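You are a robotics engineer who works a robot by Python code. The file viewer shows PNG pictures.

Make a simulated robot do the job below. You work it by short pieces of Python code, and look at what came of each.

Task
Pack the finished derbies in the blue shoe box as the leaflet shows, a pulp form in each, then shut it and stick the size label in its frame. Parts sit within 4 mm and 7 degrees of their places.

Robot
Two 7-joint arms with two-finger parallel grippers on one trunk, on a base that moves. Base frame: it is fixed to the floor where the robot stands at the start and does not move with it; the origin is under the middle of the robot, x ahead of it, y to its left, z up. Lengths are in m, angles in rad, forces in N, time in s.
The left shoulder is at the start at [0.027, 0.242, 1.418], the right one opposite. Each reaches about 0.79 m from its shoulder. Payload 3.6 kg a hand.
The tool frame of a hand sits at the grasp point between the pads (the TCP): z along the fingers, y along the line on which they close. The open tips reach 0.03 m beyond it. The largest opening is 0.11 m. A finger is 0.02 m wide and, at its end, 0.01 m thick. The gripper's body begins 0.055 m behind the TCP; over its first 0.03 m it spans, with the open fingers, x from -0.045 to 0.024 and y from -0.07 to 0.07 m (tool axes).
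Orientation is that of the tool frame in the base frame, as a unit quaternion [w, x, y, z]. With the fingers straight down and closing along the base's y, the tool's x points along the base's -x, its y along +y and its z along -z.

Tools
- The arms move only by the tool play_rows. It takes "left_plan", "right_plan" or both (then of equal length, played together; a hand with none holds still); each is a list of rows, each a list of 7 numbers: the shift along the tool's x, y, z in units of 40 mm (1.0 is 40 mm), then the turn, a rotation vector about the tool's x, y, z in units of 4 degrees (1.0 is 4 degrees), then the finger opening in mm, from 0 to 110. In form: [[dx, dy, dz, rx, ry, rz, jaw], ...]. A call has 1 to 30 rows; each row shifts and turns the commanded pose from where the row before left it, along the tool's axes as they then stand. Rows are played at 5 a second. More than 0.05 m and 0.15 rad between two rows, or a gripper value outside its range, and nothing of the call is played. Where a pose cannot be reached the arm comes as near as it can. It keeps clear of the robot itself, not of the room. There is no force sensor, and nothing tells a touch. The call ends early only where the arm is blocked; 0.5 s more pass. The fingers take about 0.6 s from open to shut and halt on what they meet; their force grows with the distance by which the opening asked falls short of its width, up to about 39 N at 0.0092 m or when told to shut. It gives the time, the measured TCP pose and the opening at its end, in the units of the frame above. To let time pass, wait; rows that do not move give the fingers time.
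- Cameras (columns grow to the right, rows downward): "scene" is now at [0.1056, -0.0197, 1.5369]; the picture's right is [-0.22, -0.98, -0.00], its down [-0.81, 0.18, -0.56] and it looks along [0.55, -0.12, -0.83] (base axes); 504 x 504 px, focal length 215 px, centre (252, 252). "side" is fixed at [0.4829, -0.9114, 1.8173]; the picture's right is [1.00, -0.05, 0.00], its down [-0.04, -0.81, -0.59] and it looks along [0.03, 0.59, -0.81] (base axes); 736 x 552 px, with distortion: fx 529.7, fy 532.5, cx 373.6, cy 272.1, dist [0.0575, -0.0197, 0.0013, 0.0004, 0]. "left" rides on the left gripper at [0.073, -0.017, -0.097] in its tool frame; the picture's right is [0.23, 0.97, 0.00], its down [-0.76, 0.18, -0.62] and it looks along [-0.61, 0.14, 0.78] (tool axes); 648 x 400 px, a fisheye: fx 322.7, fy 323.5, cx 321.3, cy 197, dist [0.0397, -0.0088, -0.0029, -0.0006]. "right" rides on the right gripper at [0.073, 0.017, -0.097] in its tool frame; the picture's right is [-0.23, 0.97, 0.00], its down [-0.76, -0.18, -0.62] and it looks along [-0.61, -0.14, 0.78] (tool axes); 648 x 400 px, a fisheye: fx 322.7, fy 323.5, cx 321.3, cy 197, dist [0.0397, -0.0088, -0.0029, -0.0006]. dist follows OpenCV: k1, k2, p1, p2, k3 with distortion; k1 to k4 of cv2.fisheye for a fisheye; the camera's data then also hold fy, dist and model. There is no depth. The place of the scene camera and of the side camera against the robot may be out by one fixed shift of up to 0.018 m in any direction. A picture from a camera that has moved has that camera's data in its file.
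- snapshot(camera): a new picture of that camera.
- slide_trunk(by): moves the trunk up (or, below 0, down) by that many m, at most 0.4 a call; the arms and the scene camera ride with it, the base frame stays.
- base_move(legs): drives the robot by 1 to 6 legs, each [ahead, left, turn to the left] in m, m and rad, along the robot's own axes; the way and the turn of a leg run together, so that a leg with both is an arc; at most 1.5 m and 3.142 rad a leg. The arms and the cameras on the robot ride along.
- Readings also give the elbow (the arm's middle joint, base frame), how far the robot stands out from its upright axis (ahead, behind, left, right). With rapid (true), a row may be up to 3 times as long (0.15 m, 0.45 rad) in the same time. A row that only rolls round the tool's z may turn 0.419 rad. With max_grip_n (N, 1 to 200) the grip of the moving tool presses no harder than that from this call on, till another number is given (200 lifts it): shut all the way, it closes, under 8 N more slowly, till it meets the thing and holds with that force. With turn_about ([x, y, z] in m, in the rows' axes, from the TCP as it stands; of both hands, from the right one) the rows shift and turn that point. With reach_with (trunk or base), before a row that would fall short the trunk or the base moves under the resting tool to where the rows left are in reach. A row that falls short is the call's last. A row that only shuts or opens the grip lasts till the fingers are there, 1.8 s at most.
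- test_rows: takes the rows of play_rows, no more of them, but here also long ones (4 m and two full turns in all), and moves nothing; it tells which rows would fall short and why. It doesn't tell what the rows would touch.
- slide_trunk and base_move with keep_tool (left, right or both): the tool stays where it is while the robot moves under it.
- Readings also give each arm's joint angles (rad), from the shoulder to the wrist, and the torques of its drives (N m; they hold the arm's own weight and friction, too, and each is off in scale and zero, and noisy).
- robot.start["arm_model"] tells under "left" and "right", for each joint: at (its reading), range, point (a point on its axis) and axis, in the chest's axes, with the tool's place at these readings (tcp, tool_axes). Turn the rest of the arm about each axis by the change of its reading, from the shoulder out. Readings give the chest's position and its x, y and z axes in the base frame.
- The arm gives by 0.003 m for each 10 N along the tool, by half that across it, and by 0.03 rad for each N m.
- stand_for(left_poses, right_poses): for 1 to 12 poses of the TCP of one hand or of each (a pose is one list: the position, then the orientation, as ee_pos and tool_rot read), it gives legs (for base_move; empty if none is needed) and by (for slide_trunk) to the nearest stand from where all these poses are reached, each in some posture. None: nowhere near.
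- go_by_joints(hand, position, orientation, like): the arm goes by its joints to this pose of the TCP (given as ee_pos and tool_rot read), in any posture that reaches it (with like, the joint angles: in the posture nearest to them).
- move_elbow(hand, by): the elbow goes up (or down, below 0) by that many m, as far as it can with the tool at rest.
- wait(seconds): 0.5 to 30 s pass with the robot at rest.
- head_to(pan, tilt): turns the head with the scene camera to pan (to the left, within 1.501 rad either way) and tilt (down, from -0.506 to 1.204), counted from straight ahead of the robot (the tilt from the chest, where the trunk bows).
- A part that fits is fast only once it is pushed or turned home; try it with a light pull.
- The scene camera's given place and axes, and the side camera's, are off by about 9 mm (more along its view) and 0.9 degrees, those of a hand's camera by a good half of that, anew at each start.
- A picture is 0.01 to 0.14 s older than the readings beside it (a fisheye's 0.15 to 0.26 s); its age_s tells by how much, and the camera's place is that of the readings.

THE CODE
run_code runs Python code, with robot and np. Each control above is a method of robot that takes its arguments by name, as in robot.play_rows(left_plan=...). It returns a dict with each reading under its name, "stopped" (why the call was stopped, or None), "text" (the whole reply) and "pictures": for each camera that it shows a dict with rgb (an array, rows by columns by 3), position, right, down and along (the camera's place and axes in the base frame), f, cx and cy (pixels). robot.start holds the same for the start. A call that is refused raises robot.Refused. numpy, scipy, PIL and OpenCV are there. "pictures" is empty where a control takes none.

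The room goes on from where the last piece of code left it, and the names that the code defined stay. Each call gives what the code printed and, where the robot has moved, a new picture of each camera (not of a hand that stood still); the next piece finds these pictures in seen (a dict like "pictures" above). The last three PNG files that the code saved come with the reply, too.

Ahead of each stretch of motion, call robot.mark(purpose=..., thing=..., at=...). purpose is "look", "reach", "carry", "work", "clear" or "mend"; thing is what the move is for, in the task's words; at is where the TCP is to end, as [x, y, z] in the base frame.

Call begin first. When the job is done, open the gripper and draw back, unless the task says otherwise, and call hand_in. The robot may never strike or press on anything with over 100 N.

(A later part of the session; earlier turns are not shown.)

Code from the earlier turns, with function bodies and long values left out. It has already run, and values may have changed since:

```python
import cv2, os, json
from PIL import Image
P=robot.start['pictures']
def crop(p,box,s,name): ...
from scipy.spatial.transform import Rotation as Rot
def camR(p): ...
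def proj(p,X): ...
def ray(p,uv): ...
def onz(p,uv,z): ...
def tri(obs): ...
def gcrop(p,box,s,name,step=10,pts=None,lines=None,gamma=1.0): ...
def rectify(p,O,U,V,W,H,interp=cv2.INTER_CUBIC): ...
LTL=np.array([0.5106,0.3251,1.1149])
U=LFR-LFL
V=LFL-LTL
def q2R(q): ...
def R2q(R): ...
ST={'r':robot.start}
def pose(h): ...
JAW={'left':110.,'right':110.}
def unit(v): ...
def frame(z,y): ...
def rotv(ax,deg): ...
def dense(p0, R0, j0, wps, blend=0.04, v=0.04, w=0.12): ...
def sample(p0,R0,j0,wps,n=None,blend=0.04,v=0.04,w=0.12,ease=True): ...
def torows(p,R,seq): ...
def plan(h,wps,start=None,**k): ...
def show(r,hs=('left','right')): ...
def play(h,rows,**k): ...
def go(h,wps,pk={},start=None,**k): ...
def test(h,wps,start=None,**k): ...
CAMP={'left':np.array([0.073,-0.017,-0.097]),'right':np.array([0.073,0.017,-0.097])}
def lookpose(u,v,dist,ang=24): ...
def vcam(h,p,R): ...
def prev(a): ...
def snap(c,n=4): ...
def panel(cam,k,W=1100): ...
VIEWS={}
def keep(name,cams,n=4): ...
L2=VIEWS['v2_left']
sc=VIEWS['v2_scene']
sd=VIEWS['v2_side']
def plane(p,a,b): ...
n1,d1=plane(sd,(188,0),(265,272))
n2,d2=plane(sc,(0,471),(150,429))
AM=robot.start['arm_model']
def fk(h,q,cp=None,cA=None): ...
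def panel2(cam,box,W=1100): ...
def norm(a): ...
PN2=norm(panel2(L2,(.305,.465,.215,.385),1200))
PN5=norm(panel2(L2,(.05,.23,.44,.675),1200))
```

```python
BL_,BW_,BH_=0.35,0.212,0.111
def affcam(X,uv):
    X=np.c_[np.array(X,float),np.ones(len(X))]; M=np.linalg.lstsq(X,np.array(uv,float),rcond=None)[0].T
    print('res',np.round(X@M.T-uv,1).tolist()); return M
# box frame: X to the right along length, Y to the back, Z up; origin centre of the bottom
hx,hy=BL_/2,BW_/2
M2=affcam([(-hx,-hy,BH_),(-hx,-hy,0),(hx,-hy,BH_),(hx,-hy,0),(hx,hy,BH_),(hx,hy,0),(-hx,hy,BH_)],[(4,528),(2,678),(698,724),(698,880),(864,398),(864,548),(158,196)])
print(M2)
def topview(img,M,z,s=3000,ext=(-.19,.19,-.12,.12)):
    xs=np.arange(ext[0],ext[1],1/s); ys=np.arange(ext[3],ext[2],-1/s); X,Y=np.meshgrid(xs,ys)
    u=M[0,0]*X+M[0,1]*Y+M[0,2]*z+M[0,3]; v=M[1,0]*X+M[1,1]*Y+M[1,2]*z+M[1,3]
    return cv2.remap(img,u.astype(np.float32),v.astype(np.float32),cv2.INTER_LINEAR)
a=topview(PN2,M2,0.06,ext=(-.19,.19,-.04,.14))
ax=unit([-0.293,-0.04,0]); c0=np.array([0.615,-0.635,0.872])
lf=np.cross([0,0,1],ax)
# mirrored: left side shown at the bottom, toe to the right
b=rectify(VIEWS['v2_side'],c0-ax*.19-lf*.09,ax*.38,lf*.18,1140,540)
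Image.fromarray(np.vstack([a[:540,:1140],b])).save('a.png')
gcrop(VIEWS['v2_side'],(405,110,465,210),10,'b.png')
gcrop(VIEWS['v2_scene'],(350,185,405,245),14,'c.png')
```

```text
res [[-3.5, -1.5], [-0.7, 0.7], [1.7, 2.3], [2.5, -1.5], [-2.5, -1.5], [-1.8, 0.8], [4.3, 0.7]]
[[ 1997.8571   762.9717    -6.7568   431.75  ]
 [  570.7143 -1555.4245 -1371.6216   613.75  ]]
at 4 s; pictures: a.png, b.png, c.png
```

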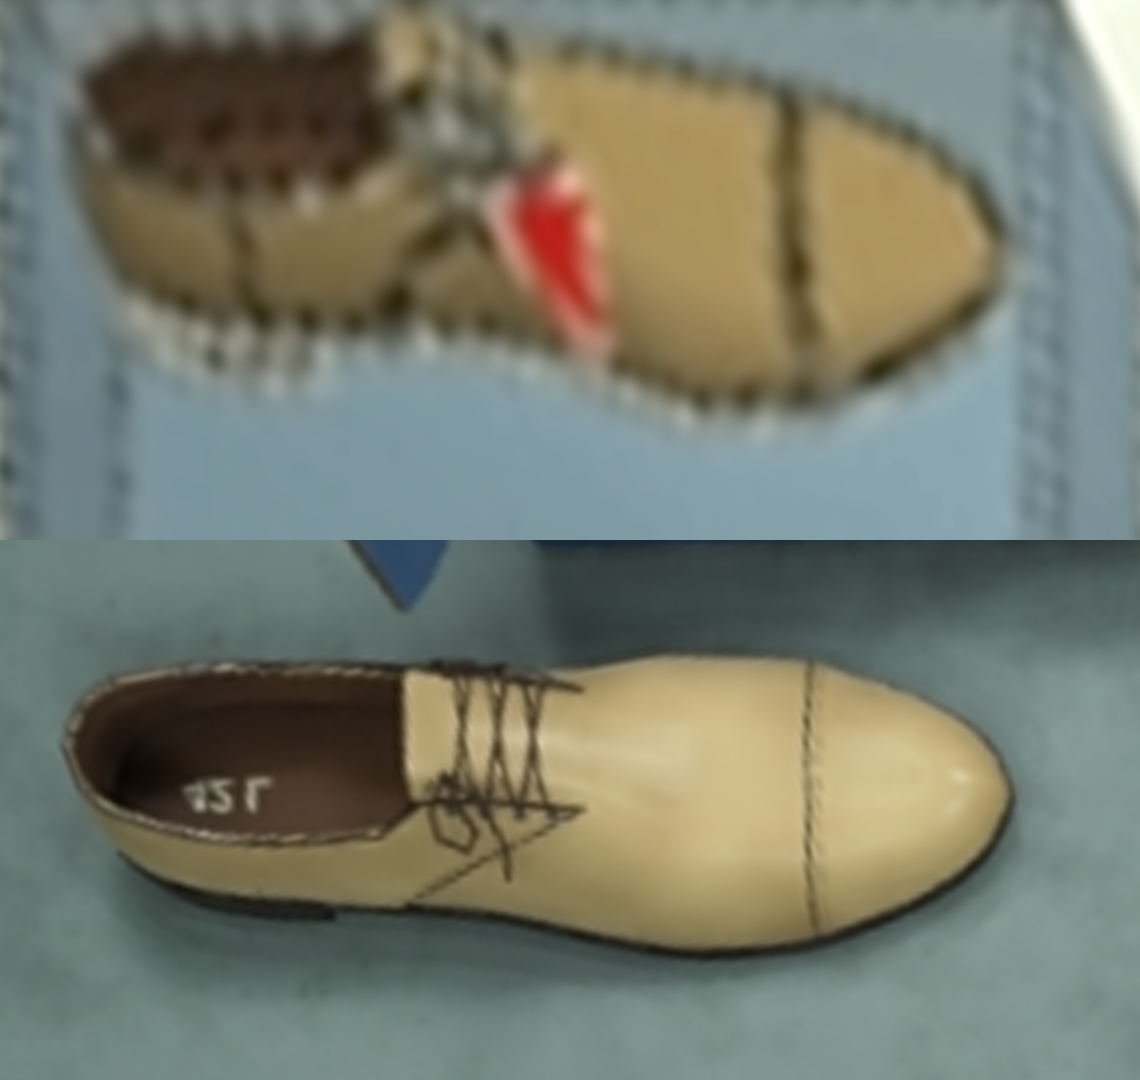

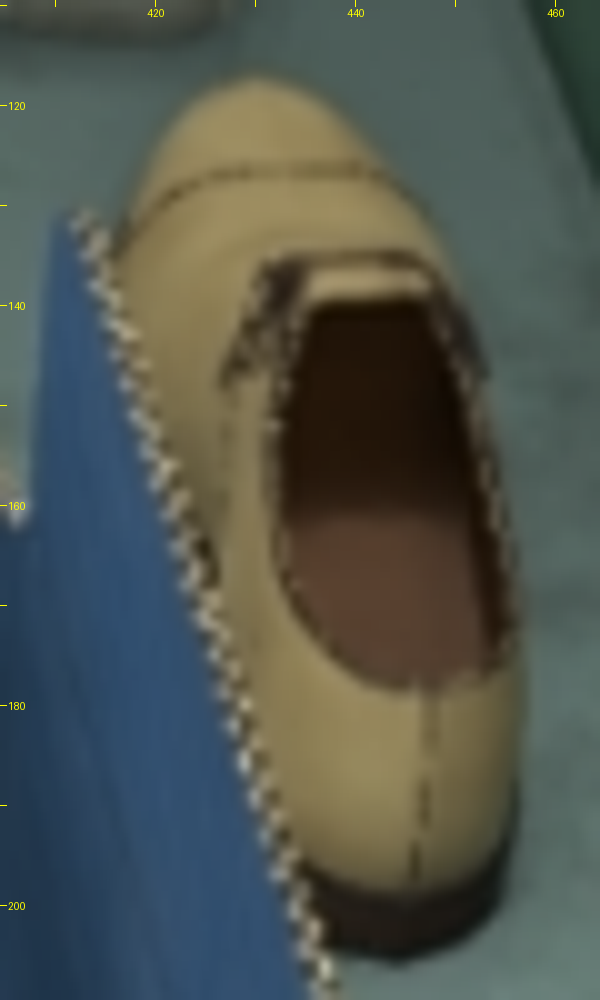

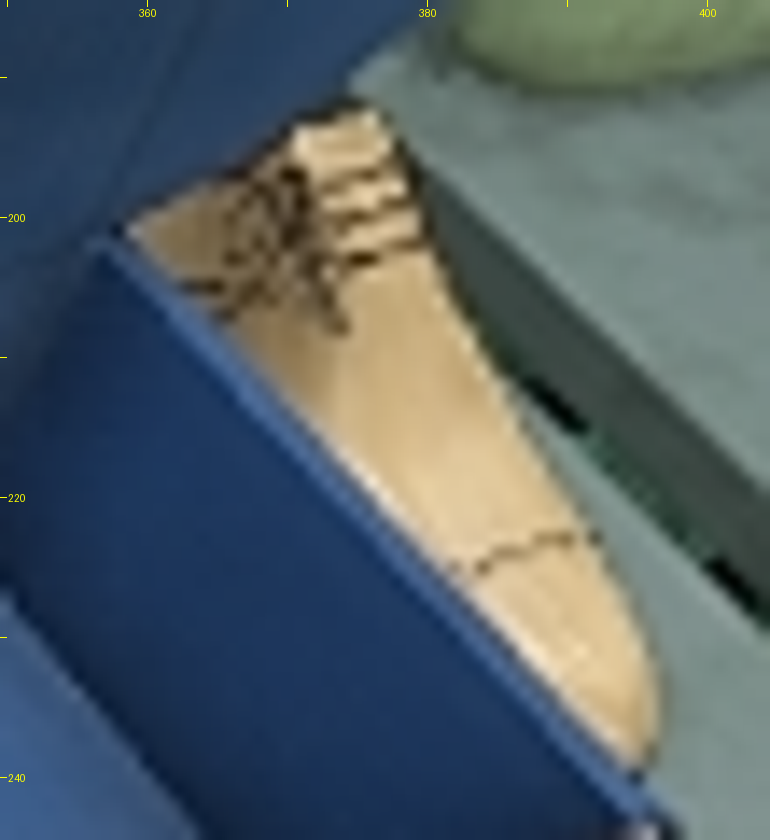

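```python
def circ(c,r,z): t=np.linspace(0,2*np.pi,60); return np.c_[c[0]+r*np.cos(t),c[1]+r*np.sin(t),np.full(60,z)]
L=[proj(sd,circ((0,0),r,z)) for r,z in((.27,.08),(.17,.35),(.14,.6),(.12,.86),(.15,1.05),(.16,1.25))]
gcrop(sd,(0,0,340,440),2.6,'a.png',lines=L,step=20)
a=unit([-0.293,-0.04,0])
Rc=frame([0,0,-1],a); print(Rc)
pk=[0.755,-0.615,0.925]; bx=unit([0.0366,-0.3477,0]); by=np.cross([0,0,1],bx)
pl=np.array([0.491,-0.38,0.925])-0.148*bx+0.05*by
Rp=frame([0,0,-1],bx); print(Rp,pl)
r=robot.stand_for(right_poses=[pk+R2q(Rc),list(pl)+R2q(Rp)]); print(r['text'])
```

```text
[[ 0.1353 -0.9908  0.    ]
 [-0.9908 -0.1353  0.    ]
 [ 0.      0.     -1.    ]]
[[ 0.9945  0.1047  0.    ]
 [ 0.1047 -0.9945  0.    ]
 [ 0.      0.     -1.    ]] [ 0.5252 -0.2276  0.925 ]
legs: [[0.225, -0.3, 0.0], [0.0, 0.0, 0.262]]
by: -0.1
at 4 s; pictures: scene, side, a.png
```

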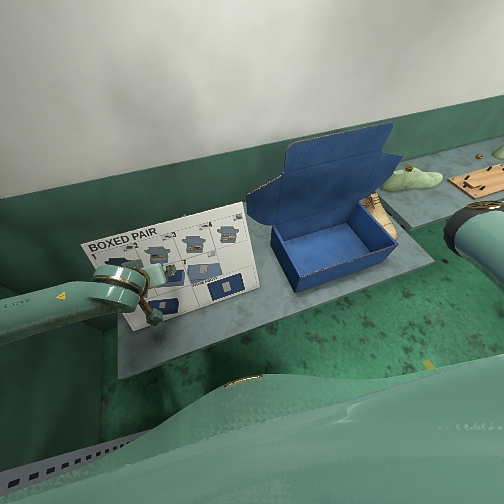

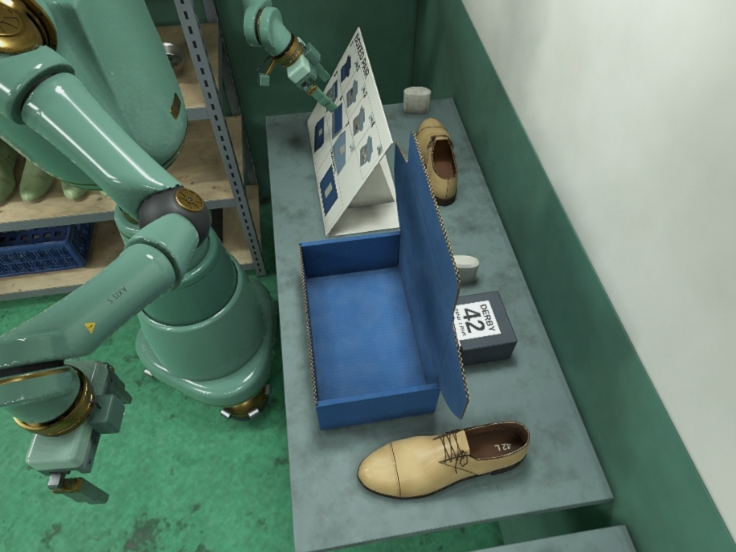

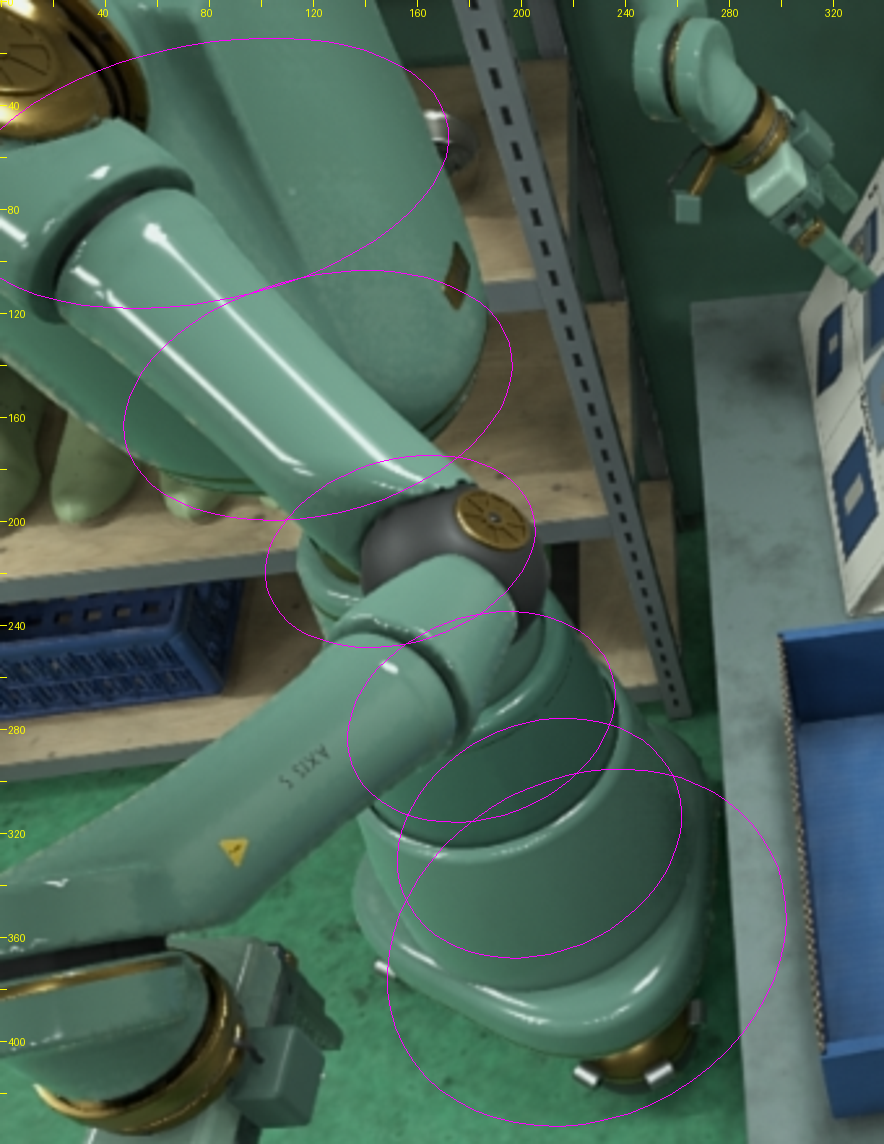

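```python
def _rod(a,th):
    K=np.array([[0,-a[2],a[1]],[a[2],0,-a[0]],[-a[1],a[0],0]]); return np.eye(3)+np.sin(th)*K+(1-np.cos(th))*K@K
_A={h:(np.array(AM[h]['point']),np.array([unit(a) for a in AM[h]['axis']]),np.array(AM[h]['at']),np.array(AM[h]['tcp']),Rot.from_matrix(np.array(AM[h]['tool_axes']).T).as_matrix(),np.array(AM[h]['range'])) for h in AM}
def fkJ(h,q,cp,cA):
    Pn,Ax,at,tc,tR,rg=_A[h]; Rr=cA.copy(); t=cp.copy(); pts=np.zeros((7,3));axs=np.zeros((7,3))
    for i in range(7):
        p=Rr@Pn[i]+t; a=Rr@Ax[i]; pts[i]=p; axs[i]=a
        D=_rod(a,q[i]-at[i]); Rr=D@Rr; t=D@(t-p)+p
    tcp=Rr@tc+t; J=np.vstack([np.cross(axs,tcp-pts).T,axs.T]); return pts,axs,tcp,Rr@tR,J
def chest(base=None,z=None):
    if base is None: return np.array(ST['r']['chest position']),np.array(ST['r']['chest axes']).T
    Rz=rotv([0,0,1],np.degrees(base[2])); return np.array([base[0],base[1],0])+Rz@np.array([0.0105,0,z]), Rz@rotv([0,1,0],-1.11)
def ikstep(h,q,p,R,ch,W=None,it=30):
    q=np.array(q,float); rg=_A[h][5]; W=np.ones(7) if W is None else W
    for _ in range(it):
        pts,axs,t,Rt,J=fkJ(h,q,*ch); e=np.r_[p-t,Rot.from_matrix(R@Rt.T).as_rotvec()]
        if np.abs(e).max()<1e-4: break
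        Jw=J*W; dq=W*(Jw.T@np.linalg.solve(Jw@Jw.T+1e-5*np.eye(6),e)); m=np.abs(dq).max()
        q=np.clip(q+dq*min(1,.3/m),rg[:,0],rg[:,1])
    return q,np.abs(e).max()
ch=chest()
q=np.array(robot.start['left_joint angles']); p0,R0=VIEWS['v0_left']['tp'],VIEWS['v0_left']['tR']
for nm,qq in(('v1_left',[1.119, 0.312, -1.541, 1.761, 1.07, -1.883, 2.203]),('v2_left',[1.004, 0.791, -1.63, 2.047, 0.789, -1.59, 2.094])):
    for s in sample(p0,R0,0,[(VIEWS[nm]['tp'],VIEWS[nm]['tR'])],n=20): q,e=ikstep('left',q,s[0],s[1],ch)
    print(q,qq,fkJ('left',q,*ch)[0][3]); q=np.array(qq); p0,R0=VIEWS[nm]['tp'],VIEWS[nm]['tR']
```

```text
[ 1.1153  0.3114 -1.5413  1.7566  1.0682 -1.8818  2.2037] [1.119, 0.312, -1.541, 1.761, 1.07, -1.883, 2.203] [0.2993 0.31   1.2793]
[ 1.0113  0.7832 -1.6367  2.0427  0.7951 -1.5923  2.0982] [1.004, 0.791, -1.63, 2.047, 0.789, -1.59, 2.094] [0.2281 0.4417 1.2847]
at 4 s; pictures: none, as the robot has not moved
```

```python
def boxlines(lo,hi):
    c=np.array([[x,y,z] for x in(lo[0],hi[0]) for y in(lo[1],hi[1]) for z in(lo[2],hi[2])])
    return [c[[i,j]] for i in range(8) for j in range(i+1,8) if bin(i^j).count('1')==1]
def handlines(h,cam,p,R,jaw=.11):
    B=boxlines((-.045,-.07,-.085),(.024,.07,-.055))+boxlines((-.01,jaw/2,-.055),(.01,jaw/2+.01,.03))+boxlines((-.01,-jaw/2-.01,-.055),(.01,-jaw/2,.03))
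    B+=[np.array([[0,0,-.19],[0,0,0]]),np.array([CAMP[h],CAMP[h]+[0,0,-.01]])]
    return [proj(cam,b@R.T+p) for b in B]
v=VIEWS['v0_left']; gcrop(P['side'],(195,0,315,150),7,'a.png',lines=handlines('left',P['side'],v['tp'],v['tR']))
gcrop(P['scene'],(190,120,310,280),7,'b.png',lines=handlines('left',P['scene'],v['tp'],v['tR']))
v=VIEWS['v0_right']; gcrop(P['side'],(0,340,150,520),6,'c.png',lines=handlines('right',P['side'],v['tp'],v['tR']))
```

```text
at 4 s; pictures: a.png, b.png, c.png
```

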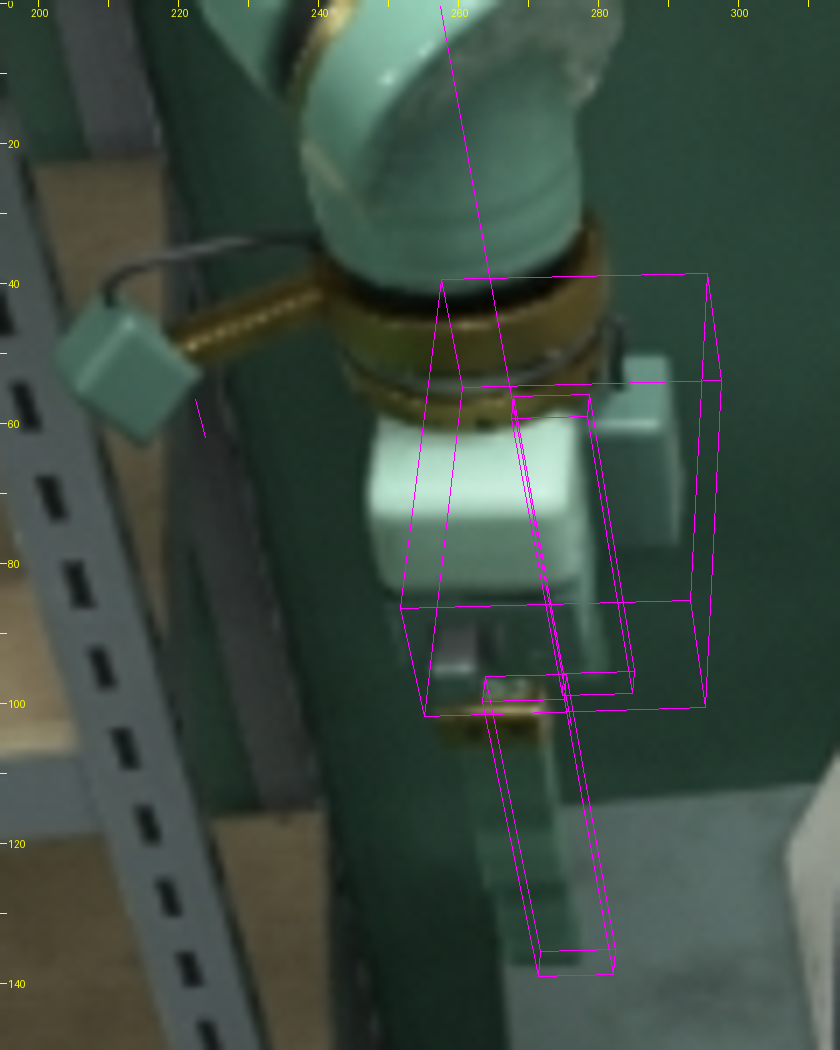

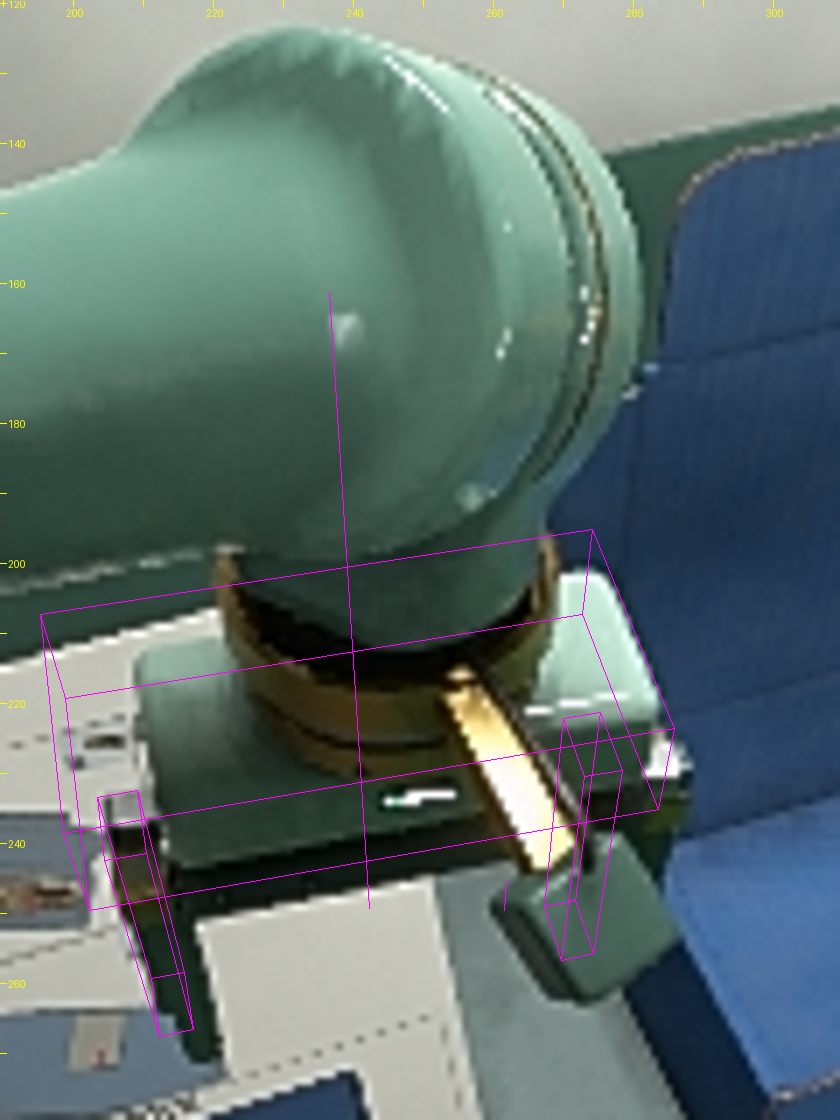

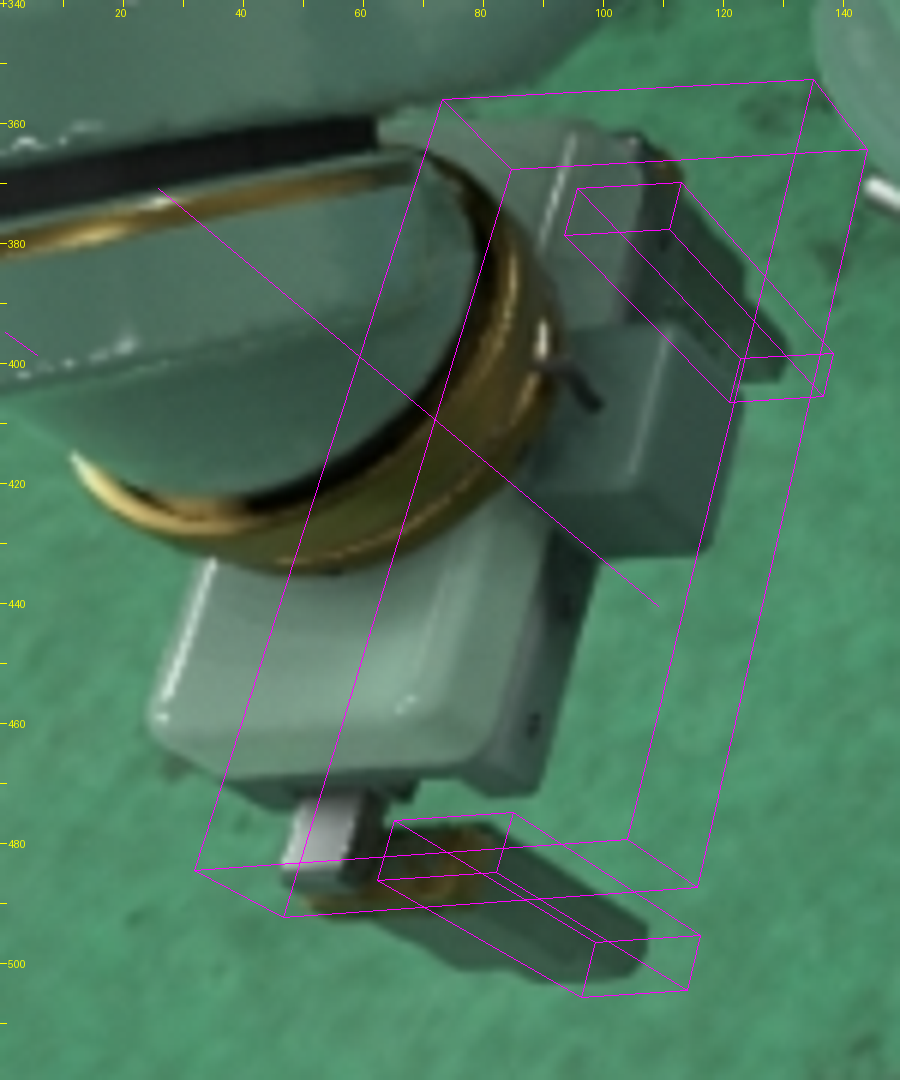

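```python
sc=VIEWS['v2_scene']
gcrop(sc,(235,115,410,300),5.5,'a.png')
gcrop(sd,(385,120,480,425),3.6,'b.png')
```

```text
at 4 s; pictures: a.png, b.png
```

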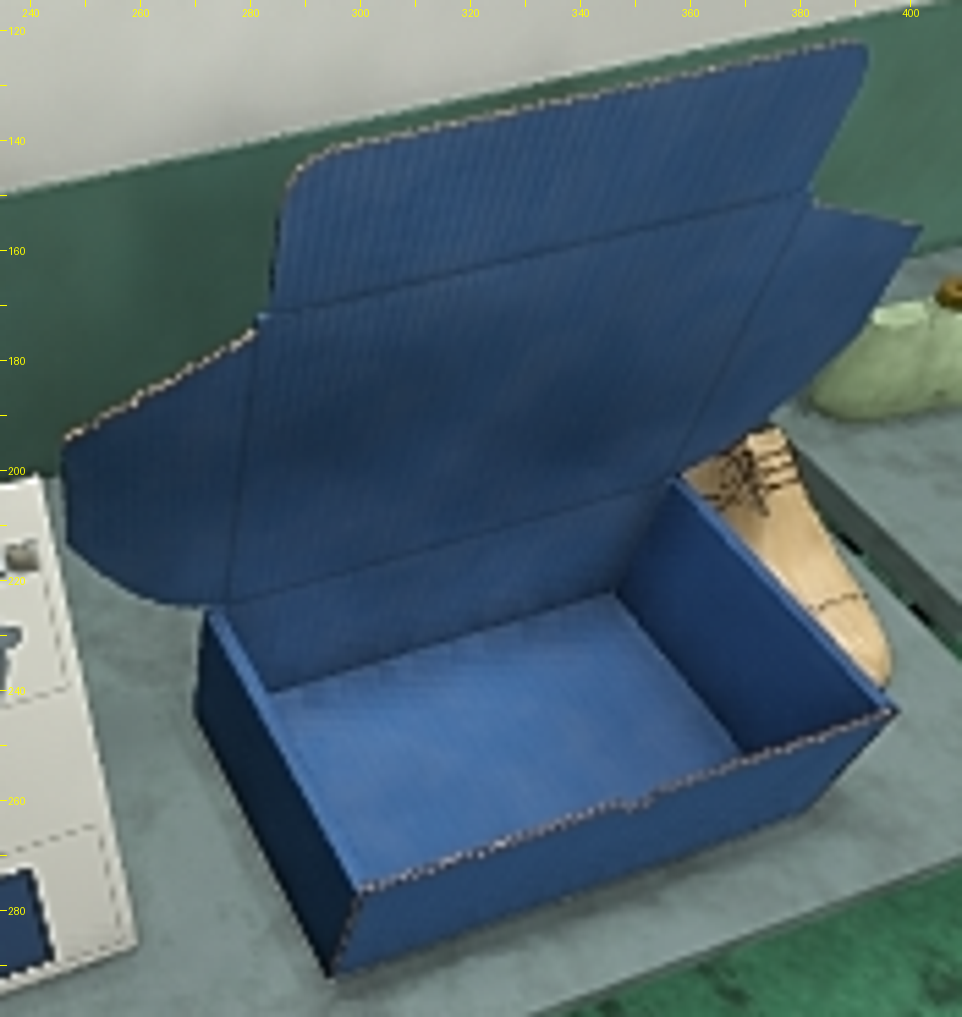

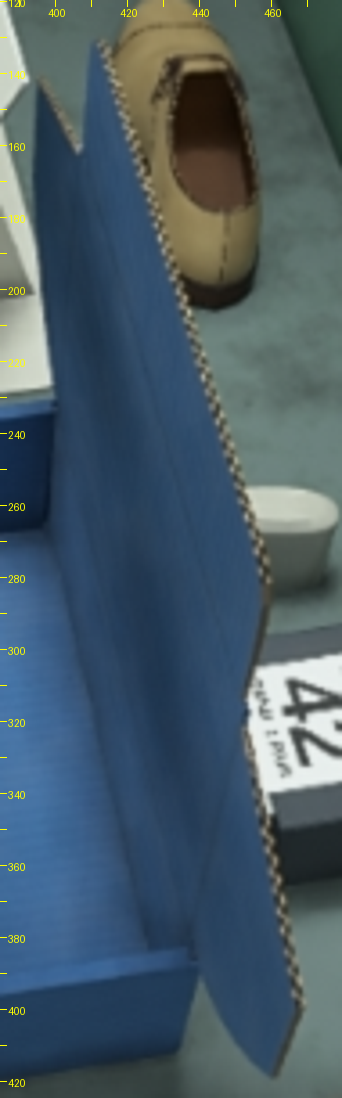

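```python
for k,o in {'LflapTop':((246,194.5),(395,141)),'LcreaseTop':((281,173),(406.5,162)),'TuckL':((289,144),(412,131)),'TuckR':((391,122.5),(458.5,280)),'LeafTR':((242,201),(392,142)),'BLT':((272,225.5),(399,231))}.items():
    print(k,tri([(sc,o[0]),(sd,o[1])]))
TZ=0.862
BOX={'c':np.array([0.491,-0.380,TZ]),'yaw':np.radians(6.0)}
def boxR(): 
    t=BOX['yaw']; return np.array([[np.sin(t),np.cos(t),0],[-np.cos(t),np.sin(t),0],[0,0,1]])
def b2w(X): return np.array(X,float)@boxR().T+BOX['c']
def w2b(X): return (np.array(X,float)-BOX['c'])@boxR()
def quad(O,A,B,s=0.008):
    O,A,B=map(np.array,(O,A,B)); a=np.linspace(0,1,int(np.linalg.norm(A)/s)+2); b=np.linspace(0,1,int(np.linalg.norm(B)/s)+2)
    return (O+a[:,None,None]*A+b[None,:,None]*B).reshape(-1,3)
def flap2d(s=.008):
    # (outward, along lid from the hinge)
    pts=[]
    for w in np.linspace(0,.1,14):
        lo=np.interp(w,[0,.025,.05,.075,.1],[0.003,.008,.025,.05,.09]); hi=np.interp(w,[0,.1],[.2,.168])
        pts+=[(w,t) for t in np.linspace(lo,hi,int((hi-lo)/s)+2)]
    return np.array(pts)
def obstacles():
    hx,hy,H=.175,.106,.111; f=flap2d(); O={}
    O['lid']=b2w(np.vstack([quad((-.165,hy,H),(.33,0,0),(0,0,.295))]+[np.c_[s*(.165+f[:,0]),np.full(len(f),hy),H+f[:,1]] for s in(-1,1)]))
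    O['box']=b2w(np.vstack([quad((-hx,s*hy,0),(2*hx,0,0),(0,0,H)) for s in(-1,1)]+[quad((x,-hy,0),(0,2*hy,0),(0,0,H)) for x in(-hx,-hx+.009,hx-.009,hx)]))
    O['leaf']=np.vstack([quad(LTL,U,V,.012),quad(LTL,U,(.03,.004,-.253),.012)])
    O['wall']=quad((.785,.45,.86),(.16,-1.5,0),(0,0,.7),.03)
    O['post']=quad((.1,.42,.8),(0,.01,0),(0,0,.9),.02)
    O['table']=quad((.246,.345,TZ),(.118,-1.1,0),(.535,.05,0),.015)
    return O
OB=obstacles()
def segd(X,a,b):
    d=b-a; t=np.clip((X-a)@d/max(d@d,1e-12),0,1); return np.linalg.norm(X-a-t[:,None]*d,axis=1)
def boxd(X,lo,hi):
    q=np.maximum(np.array(lo)-X,X-np.array(hi)); return np.linalg.norm(np.maximum(q,0),axis=1)+np.minimum(q.max(1),0)
def handd(h,Xt,jaw):
    j=jaw/2000; Y=Xt.copy(); Y[:,1]=np.abs(Y[:,1]); s=1 if h=='right' else -1
    return {'fing':np.minimum(boxd(Y,(-.01,j,.005),(.01,j+.01,.03)),boxd(Y,(-.012,j,-.06),(.012,j+.015,.005))),
      'body':np.minimum(boxd(Y,(-.025,0,-.1),(.025,.056,-.055)),boxd(Y,(-.046,0,-.1),(0,.02,-.06))),
      'cam':segd(Xt,np.array([.082,s*.019,-.107]),np.array([.03,s*.007,-.125]))-.019,
      'flange':segd(Xt,np.array([0,0,-.115]),np.array([0,0,-.19]))-.037}
def clear(h,q,ch,jaw=110,ob=None):
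    pts,axs,t,R,J=fkJ(h,q,*ch); res={}
    for n,X in (ob or OB).items():
        D={'upper':segd(X,pts[1],pts[3])-.062,'fore':segd(X,pts[3],pts[5])-.05,'wrist':np.linalg.norm(X-pts[5],axis=1)-.06}
        D.update(handd(h,(X-t)@R,jaw))
        for k,d in D.items(): res[k+'-'+n]=d.min()
    return res
def worst(res,n=4): return [(k,round(float(v),3)) for k,v in sorted(res.items(),key=lambda x:x[1])[:n]]
def sim(h,wps,ch=None,q=None,start=None,jaw=None,verbose=True,ob=None,**k):
    if ch is None: ch=chest()
    if q is None: q=np.array(ST['r'][h+'_joint angles'])
    if start is None: start=fkJ(h,q,*ch)[2:4]
    seq=sample(start[0],start[1],JAW[h] if jaw is None else jaw,wps,**k); W={}; emax=0; mar=9;dqm=0
    for i,(p,R,j) in enumerate(seq):
        q0=q; q,e=ikstep(h,q,p,R,ch); emax=max(emax,e); rg=_A[h][5]; mar=min(mar,np.minimum(q-rg[:,0],rg[:,1]-q).min()); dqm=max(dqm,np.abs(q-q0).max())
        for kk,v in clear(h,q,ch,j,ob).items():
            if v<W.get(kk,(9,))[0]: W[kk]=(v,i)
    ws=[(kk,round(float(v[0]),3),v[1]) for kk,v in sorted(W.items(),key=lambda x:x[1][0])[:5]]
    if verbose: print(len(seq),'rows err %.4f lim %.2f dq %.2f'%(emax,mar,dqm),'q',q.round(2),'elbow',fkJ(h,q,*ch)[0][3].round(3),ws)
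    return q,emax,mar,W
a=unit([-0.293,-0.04,0]); Z=np.array([0,0,1.])
def down(xdir): x=unit(xdir); return frame([0,0,-1],np.cross([0,0,-1],x))
qR=np.array(ST['r']['right_joint angles'])
pk=np.array([0.685,-0.625,0.92]); pl=b2w([-.075,.05,.06])
for base,z in (((.17,-.5,.3),1.32),((.18,-.55,.45),1.32),((.19,-.6,.3),1.32),((.18,-.55,.7),1.32)):
    ch=chest(base,z); print(base,z)
    p0,R0=fkJ('right',qR,*ch)[2:4]
    for sgn in(1,-1):
        ang=np.degrees(np.arctan2(-a[1],-a[0])-np.arctan2(R0[1,0],R0[0,0]))%360
        if sgn<0: ang-=360
        Rm=rotv(Z,ang/2)@R0
        q,e,m,W=sim('right',[((p0+[.7,-.76,1.1])/2,Rm),([.7,-.74,1.06],down(-a)),(pk+[0,0,.08],None),(pk,None)],ch,qR)
        q,e,m,W=sim('right',[(pk+[0,-.02,.04],None,72),([.68,-.77,1.0],None),([.55,-.75,1.09],rotv(Z,30)@down(-a)),([.48,-.5,1.09],down(-boxR()[:,0])),(pl+[-.02,0,.15],None),(pl,None)],ch,q,jaw=72)
```

```text
LflapTop (array([ 0.5666, -0.1048,  1.133 ]), [[-0.3, -0.5], [-0.5, 0.7]])
LcreaseTop (array([ 0.5794, -0.2069,  1.1745]), [[0.2, 0.3], [0.4, -0.5]])
TuckL (array([ 0.5832, -0.2192,  1.2515]), [[0.2, 0.3], [0.3, -0.4]])
TuckR (array([ 0.6171, -0.5172,  1.2535]), [[0.7, 1.0], [1.7, -1.7]])
LeafTR (array([ 0.5614, -0.0911,  1.1179]), [[-0.6, -0.8], [-0.9, 1.2]])
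BLT (array([ 0.5736, -0.1947,  0.9721]), [[-0.2, -0.3], [-0.4, 0.4]])
(0.17, -0.5, 0.3) 1.32
31 rows err 0.0557 lim 0.00 dq 0.32 q [ 0.45 -0.29  0.46  1.52  1.84  2.3  -1.11] elbow [ 0.401 -0.6    1.063] [('fore-lid', -0.048, 30), ('wrist-lid', 0.001, 30), ('body-lid', 0.015, 28), ('flange-lid', 0.024, 28), ('upper-lid', 0.026, 18)]
27 rows err 1.1598 lim 0.00 dq 1.38 q [ 0.49 -0.4  -0.6   1.12  2.36  2.19 -1.44] elbow [ 0.379 -0.544  1.087] [('wrist-lid', -0.053, 22), ('fore-lid', -0.048, 0), ('flange-lid', -0.036, 22), ('body-lid', -0.021, 21), ('cam-lid', -0.017, 21)]
34 rows err 1.3892 lim 0.00 dq 0.16 q [ 0.75 -0.16  0.66  1.15  0.71  2.86  3.  ] elbow [ 0.483 -0.622  1.114] [('fore-lid', -0.045, 32), ('body-lid', 0.039, 30), ('upper-lid', 0.042, 15), ('fing-lid', 0.046, 30), ('flange-lid', 0.066, 30)]
32 rows err 1.4414 lim 0.00 dq 2.70 q [ 1.01 -0.11 -1.51  1.12 -2.65  1.74 -0.66] elbow [ 0.503 -0.584  1.163] [('fore-lid', -0.048, 3), ('wrist-lid', -0.019, 24), ('cam-lid', -0.001, 24), ('body-lid', 0.0, 31), ('flange-lid', 0.004, 24)]
(0.18, -0.55, 0.45) 1.32
30 rows err 0.0812 lim 0.00 dq 0.38 q [ 0.3  -0.14  0.29  1.66  1.92  2.5  -0.99] elbow [ 0.409 -0.668  1.035] [('fore-lid', -0.048, 29), ('wrist-lid', 0.001, 29), ('upper-lid', 0.008, 17), ('body-lid', 0.015, 27), ('flange-lid', 0.024, 27)]
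27 rows err 1.4145 lim 0.00 dq 2.38 q [ 0.91 -0.12 -1.31  1.07 -2.86  1.85 -0.69] elbow [ 0.51  -0.587  1.144] [('wrist-lid', -0.05, 20), ('fore-lid', -0.044, 21), ('flange-lid', -0.027, 20), ('cam-lid', -0.017, 19), ('body-lid', -0.012, 19)]
35 rows err 1.2993 lim 0.00 dq 0.15 q [ 0.7  -0.28  0.85  1.43  0.56  2.86  3.  ] elbow [ 0.479 -0.602  1.104] [('fore-lid', -0.047, 33), ('upper-lid', 0.013, 15), ('body-lid', 0.038, 32), ('fing-lid', 0.045, 32), ('flange-lid', 0.066, 32)]
31 rows err 1.3065 lim 0.00 dq 3.15 q [ 0.99 -0.1  -1.44  1.07 -2.69  1.75 -0.6 ] elbow [ 0.522 -0.585  1.16 ] [('fore-lid', -0.048, 0), ('wrist-lid', -0.022, 22), ('body-lid', -0.016, 23), ('cam-lid', -0.013, 22), ('flange-lid', -0.009, 23)]
(0.19, -0.6, 0.3) 1.32
32 rows err 0.0751 lim 0.00 dq 0.41 q [ 0.4  -0.25  0.08  1.44  1.99  2.35 -0.76] elbow [ 0.412 -0.705  1.057] [('fore-lid', -0.04, 31), ('wrist-lid', 0.001, 31), ('body-lid', 0.015, 29), ('flange-lid', 0.024, 30), ('fing-table', 0.028, 31)]
27 rows err 1.8525 lim 0.00 dq 2.19 q [ 1.01 -0.4  -1.49  0.62 -2.62  1.66 -0.75] elbow [ 0.474 -0.609  1.182] [('wrist-lid', -0.048, 24), ('fore-lid', -0.038, 24), ('flange-lid', -0.027, 24), ('body-lid', -0.021, 23), ('cam-lid', -0.017, 24)]
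34 rows err 1.7223 lim 0.00 dq 0.49 q [ 0.91 -0.16  0.49  0.71  0.8   2.86  3.  ] elbow [ 0.532 -0.709  1.156] [('fore-lid', -0.013, 32), ('wrist-wall', 0.028, 33), ('fore-wall', 0.038, 33), ('flange-wall', 0.051, 33), ('upper-lid', 0.057, 28)]
35 rows err 1.5215 lim 0.00 dq 1.72 q [ 1.04 -0.4  -1.55  0.61 -2.54  1.63 -0.72] elbow [ 0.476 -0.608  1.186] [('wrist-lid', -0.048, 32), ('fore-lid', -0.046, 2), ('flange-lid', -0.027, 32), ('body-lid', -0.02, 34), ('cam-lid', -0.018, 32)]
(0.18, -0.55, 0.7) 1.32
28 rows err 0.1294 lim 0.00 dq 0.33 q [ 1.43 -0.4   2.16  1.89  1.59  1.2  -1.39] elbow [ 0.518 -0.451  1.27 ] [('upper-lid', -0.052, 15), ('fore-lid', -0.042, 27), ('wrist-lid', 0.001, 27), ('body-lid', 0.016, 27), ('flange-lid', 0.024, 27)]
27 rows err 0.8684 lim 0.00 dq 0.31 q [ 1.94 -0.4   2.57  1.89  1.33  0.53 -1.75] elbow [ 0.504 -0.452  1.409] [('fore-lid', -0.044, 26), ('upper-lid', -0.012, 3), ('wrist-lid', -0.008, 23), ('fing-lid', -0.005, 20), ('body-lid', -0.005, 20)]
38 rows err 1.1425 lim 0.00 dq 0.13 q [ 0.61 -0.24  1.09  1.76  0.61  2.86  3.  ] elbow [ 0.475 -0.553  1.079] [('fore-lid', -0.049, 37), ('upper-lid', -0.044, 12), ('body-lid', 0.015, 34), ('fing-lid', 0.023, 34), ('upper-box', 0.044, 37)]
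29 rows err 1.2042 lim 0.00 dq 3.32 q [ 0.92  0.23 -1.35  1.4  -2.77  1.85 -0.44] elbow [ 0.58  -0.584  1.142] [('fore-lid', -0.048, 3), ('upper-lid', -0.036, 26), ('cam-lid', -0.012, 20), ('wrist-lid', -0.004, 28), ('body-lid', 0.0, 28)]
at 4 s; pictures: none, as the robot has not moved
```

```python
def sp1(a,u,v):
    u=u-a*(a@u); v=v-a*(a@v); return np.arctan2(a@np.cross(u,v),u@v)
def dav(a1,a2,a3,R):
    v=R@a3; c=a1@a2; den=1-c*c
    al=(a1@v-c*(a2@a3))/den; be=((a2@a3)-c*(a1@v))/den; g2=(1-al*al-be*be-2*al*be*c)/den
    if g2<0: return []
    out=[]; n=np.cross(a1,a2); u=unit(np.cross(a3,a2))
    for s in(1,-1):
        z=al*a1+be*a2+s*np.sqrt(g2)*n; t2=sp1(a2,a3,z); t1=sp1(a1,z,v)
        t3=sp1(a3,u,(_rod(a1,t1)@_rod(a2,t2)).T@R@u); out.append((t1,t2,t3))
    return out
def wrap(x): return (x+np.pi)%(2*np.pi)-np.pi
def ikall(h,p,R,ch,n=48,mar=0.05):
    Pn,Ax,at,tc,tR,rg=_A[h]; cp,cA=ch
    Rc=cA.T@R@tR.T; W=cA.T@(np.array(p)-cp)-Rc@(tc-Pn[5]); S=Pn[1]; d=np.linalg.norm(W-S)
    a=Ax[3]; u=Pn[5]-Pn[3]; v=S-Pn[3]; up=u-a*(a@u); vp=v-a*(a@v); dd=d*d-(a@(u-v))**2
    c=(up@up+vp@vp-dd)/(2*np.linalg.norm(up)*np.linalg.norm(vp))
    if abs(c)>1: return []
    out=[]
    for s in(1,-1):
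        t4=sp1(a,up,vp)+s*np.arccos(c); q4=wrap(at[3]+t4)
        if not rg[3,0]+mar<q4<rg[3,1]-mar: continue
        R4=_rod(a,t4); w0=unit(R4@u+Pn[3]-S); w1=unit(W-S); ax=np.cross(w0,w1)
        Rb=_rod(unit(ax),np.arctan2(np.linalg.norm(ax),w0@w1))
        for ps in np.linspace(-np.pi,np.pi,n,endpoint=False):
            R3=_rod(w1,ps)@Rb
            for t in dav(Ax[0],Ax[1],Ax[2],R3):
                q3=wrap(at[:3]+t)
                if (q3<rg[:3,0]+mar).any() or (q3>rg[:3,1]-mar).any(): continue
                for w in dav(Ax[4],Ax[5],Ax[6],(R3@R4).T@Rc):
                    qw=wrap(at[4:]+w)
                    if (qw<rg[4:,0]+mar).any() or (qw>rg[4:,1]-mar).any(): continue
                    out.append(np.r_[q3,q4,qw])
    return out
def listik(h,p,R,ch,jaw=80,parts=('upper','fore'),thr=0.01,ob=None,n=36):
    res=[]
    for q in ikall(h,p,R,ch,n=n):
        pts=fkJ(h,q,*ch)[0]; X=np.vstack(list((ob or OB).values()))
        c=min(segd(X,pts[1],pts[3]).min()-.062,segd(X,pts[3],pts[5]).min()-.05)
        if c>thr: res.append((c,q,pts[3]))
    return res
import itertools,time
bX,bY=boxR()[:,0],boxR()[:,1]
for nm,pk,Rk,pl,Rl in (('straddle',np.array([0.69,-0.625,0.92]),down(-a),b2w([-.07,.05,.06]),down(-bX)),('heel',np.array([0.755,-0.615,0.925]),down(np.cross(a,Z)),b2w([-.145,.05,.065]),down(-bY)),('heel2',np.array([0.755,-0.615,0.925]),down(-np.cross(a,Z)),b2w([-.145,.05,.065]),down(bY))):
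  print(nm)
  for base,z in (((.17,-.5,.3),1.32),((.17,-.5,.3),1.42),((.19,-.65,.3),1.35),((.19,-.65,.6),1.35),((.19,-.6,.1),1.35),((.2,-.75,.7),1.35)):
    ch=chest(base,z); A=listik('right',pk,Rk,ch); B=listik('right',pl,Rl,ch)
    print(base,z,len(A),len(B),[ (round(c,3),q.round(2),e.round(2)) for c,q,e in sorted(A,key=lambda x:-x[0])[:2]])
```

```text
straddle
(0.17, -0.5, 0.3) 1.32 0 0 []
(0.17, -0.5, 0.3) 1.42 0 0 []
(0.19, -0.65, 0.3) 1.35 0 0 []
(0.19, -0.65, 0.6) 1.35 14 0 [(np.float64(0.014), array([ 1.46,  0.67, -2.27,  1.58, -1.92,  0.95,  1.19]), array([ 0.66, -0.83,  1.31])), (np.float64(0.014), array([ 1.46,  0.67, -2.27,  1.58,  1.72, -0.95, -1.45]), array([ 0.66, -0.83,  1.31]))]
(0.19, -0.6, 0.1) 1.35 0 0 []
(0.2, -0.75, 0.7) 1.35 15 0 [(np.float64(0.015), array([ 1.43,  0.53, -2.22,  1.44, -1.86,  1.  ,  1.25]), array([ 0.68, -0.84,  1.3 ])), (np.float64(0.015), array([ 1.32,  0.59, -2.03,  1.44, -2.02,  1.14,  1.2 ]), array([ 0.68, -0.86,  1.28]))]
heel
(0.17, -0.5, 0.3) 1.32 17 0 [(np.float64(0.036), array([ 1.57,  0.45, -2.46,  1.13, -1.32,  0.94, -1.18]), array([ 0.58, -0.75,  1.3 ])), (np.float64(0.036), array([ 1.57,  0.45, -2.46,  1.13,  2.32, -0.94,  2.46]), array([ 0.58, -0.75,  1.3 ]))]
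(0.17, -0.5, 0.3) 1.42 16 0 [(np.float64(0.028), array([ 1.26,  0.29, -2.47,  0.71, -1.12,  0.88, -1.39]), array([ 0.56, -0.71,  1.31])), (np.float64(0.028), array([ 1.26,  0.29, -2.47,  0.71,  2.49, -0.88,  2.22]), array([ 0.56, -0.71,  1.31]))]
(0.19, -0.65, 0.3) 1.35 21 0 [(np.float64(0.036), array([ 1.31,  0.11, -2.12,  0.73, -1.61,  1.19, -1.13]), array([ 0.58, -0.79,  1.26])), (np.float64(0.036), array([ 1.31,  0.11, -2.12,  0.73,  2.18, -1.19,  2.67]), array([ 0.58, -0.79,  1.26]))]
(0.19, -0.65, 0.6) 1.35 16 0 [(np.float64(0.064), array([ 1.46,  0.6 , -2.27,  1.28, -1.67,  0.97, -0.71]), array([ 0.66, -0.81,  1.31])), (np.float64(0.064), array([ 1.46,  0.6 , -2.27,  1.28,  1.99, -0.97,  2.95]), array([ 0.66, -0.81,  1.31]))]
(0.19, -0.6, 0.1) 1.35 0 0 []
(0.2, -0.75, 0.7) 1.35 15 0 [(np.float64(0.068), array([ 1.33,  0.52, -2.03,  1.14, -1.82,  1.14, -0.67]), array([ 0.67, -0.84,  1.28])), (np.float64(0.068), array([ 1.23,  0.56, -1.83,  1.14, -2.  ,  1.26, -0.71]), array([ 0.67, -0.85,  1.26]))]
heel2
(0.17, -0.5, 0.3) 1.32 17 0 [(np.float64(0.036), array([ 1.57,  0.45, -2.46,  1.13, -1.32,  0.94,  1.96]), array([ 0.58, -0.75,  1.3 ])), (np.float64(0.036), array([ 1.57,  0.45, -2.46,  1.13,  2.32, -0.94, -0.68]), array([ 0.58, -0.75,  1.3 ]))]
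(0.17, -0.5, 0.3) 1.42 16 0 [(np.float64(0.028), array([ 1.26,  0.29, -2.47,  0.71, -1.12,  0.88,  1.75]), array([ 0.56, -0.71,  1.31])), (np.float64(0.028), array([ 1.26,  0.29, -2.47,  0.71,  2.49, -0.88, -0.93]), array([ 0.56, -0.71,  1.31]))]
(0.19, -0.65, 0.3) 1.35 21 0 [(np.float64(0.036), array([ 1.31,  0.11, -2.12,  0.73, -1.61,  1.19,  2.02]), array([ 0.58, -0.79,  1.26])), (np.float64(0.036), array([ 1.31,  0.11, -2.12,  0.73,  2.18, -1.19, -0.48]), array([ 0.58, -0.79,  1.26]))]
(0.19, -0.65, 0.6) 1.35 25 0 [(np.float64(0.064), array([ 1.46,  0.6 , -2.27,  1.28, -1.67,  0.97,  2.43]), array([ 0.66, -0.81,  1.31])), (np.float64(0.064), array([ 1.46,  0.6 , -2.27,  1.28,  1.99, -0.97, -0.2 ]), array([ 0.66, -0.81,  1.31]))]
(0.19, -0.6, 0.1) 1.35 0 0 []
(0.2, -0.75, 0.7) 1.35 28 0 [(np.float64(0.068), array([ 1.33,  0.52, -2.03,  1.14, -1.82,  1.14,  2.47]), array([ 0.67, -0.84,  1.28])), (np.float64(0.068), array([ 1.33,  0.52, -2.03,  1.14,  1.94, -1.14, -0.05]), array([ 0.67, -0.84,  1.28]))]
at 4 s; pictures: none, as the robot has not moved
```

```python
def bestc(h,p,R,ch,mar=.12,n=24,X=None):
    X=np.vstack([OB['lid'],OB['leaf'],OB['wall'],OB['post']]) if X is None else X
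    best=(-1,None)
    for q in ikall(h,p,R,ch,n=n,mar=mar):
        pts=fkJ(h,q,*ch)[0]; w=pts[5]+unit(pts[3]-pts[5])*.06
        c=min(segd(X,pts[1],pts[3]).min()-.062,segd(X,pts[3],w).min()-.05)
        if c>best[0] and q[3]>.45: best=(c,q)
    return best
def edge_x(y): return .246+(.345-y)*.118/1.1
pk=np.array([0.69,-0.625,0.92]); pl=b2w([-.075,.05,.06])
t0=time.time()
for y in(-.45,-.5,-.55,-.6,-.65):
  for hd in(.3,.45,.6,.8):
    s=''
    for z in(1.27,1.35,1.42):
        ch=chest((edge_x(y)-.165,y,hd),z)
        s+='  z%.2f %.3f %.3f |'%(z,bestc('right',pk,down(-a),ch)[0],bestc('right',pl,down(-bX),ch)[0])
    print(y,hd,s)
print(time.time()-t0)
```

```text
-0.45 0.3   z1.27 -0.001 0.035 |  z1.35 -0.003 0.043 |  z1.42 -0.004 0.020 |
-0.45 0.45   z1.27 0.002 0.029 |  z1.35 0.002 0.046 |  z1.42 0.002 0.043 |
-0.45 0.6   z1.27 0.007 0.015 |  z1.35 0.006 0.043 |  z1.42 0.004 0.047 |
-0.45 0.8   z1.27 0.013 0.004 |  z1.35 0.005 0.049 |  z1.42 0.008 0.052 |
-0.5 0.3   z1.27 0.004 0.029 |  z1.35 0.001 0.030 |  z1.42 -0.001 0.028 |
-0.5 0.45   z1.27 0.008 0.037 |  z1.35 0.007 0.037 |  z1.42 0.005 0.040 |
-0.5 0.6   z1.27 0.011 0.024 |  z1.35 0.011 0.041 |  z1.42 0.011 0.043 |
-0.5 0.8   z1.27 0.014 -0.001 |  z1.35 0.012 0.045 |  z1.42 0.013 0.041 |
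-0.55 0.3   z1.27 0.009 0.019 |  z1.35 0.005 -1.000 |  z1.42 0.001 -1.000 |
-0.55 0.45   z1.27 0.014 0.024 |  z1.35 0.011 0.025 |  z1.42 0.008 -1.000 |
-0.55 0.6   z1.27 0.017 0.032 |  z1.35 0.015 0.031 |  z1.42 0.014 0.034 |
-0.55 0.8   z1.27 0.019 0.016 |  z1.35 0.019 0.034 |  z1.42 0.017 0.037 |
-0.6 0.3   z1.27 0.012 -1.000 |  z1.35 0.008 -1.000 |  z1.42 0.002 -1.000 |
-0.6 0.45   z1.27 0.018 0.017 |  z1.35 0.014 -1.000 |  z1.42 0.009 -1.000 |
-0.6 0.6   z1.27 0.022 0.026 |  z1.35 0.019 0.026 |  z1.42 0.015 -1.000 |
-0.6 0.8   z1.27 0.025 0.026 |  z1.35 0.023 0.032 |  z1.42 0.021 0.033 |
-0.65 0.3   z1.27 0.015 -1.000 |  z1.35 0.010 -1.000 |  z1.42 0.002 -1.000 |
-0.65 0.45   z1.27 0.020 -1.000 |  z1.35 0.016 -1.000 |  z1.42 0.010 -1.000 |
-0.65 0.6   z1.27 0.025 -1.000 |  z1.35 0.021 -1.000 |  z1.42 0.017 -1.000 |
-0.65 0.8   z1.27 0.029 0.026 |  z1.35 0.026 0.025 |  z1.42 0.023 -1.000 |
2.4976675510406494
at 4 s; pictures: none, as the robot has not moved
```

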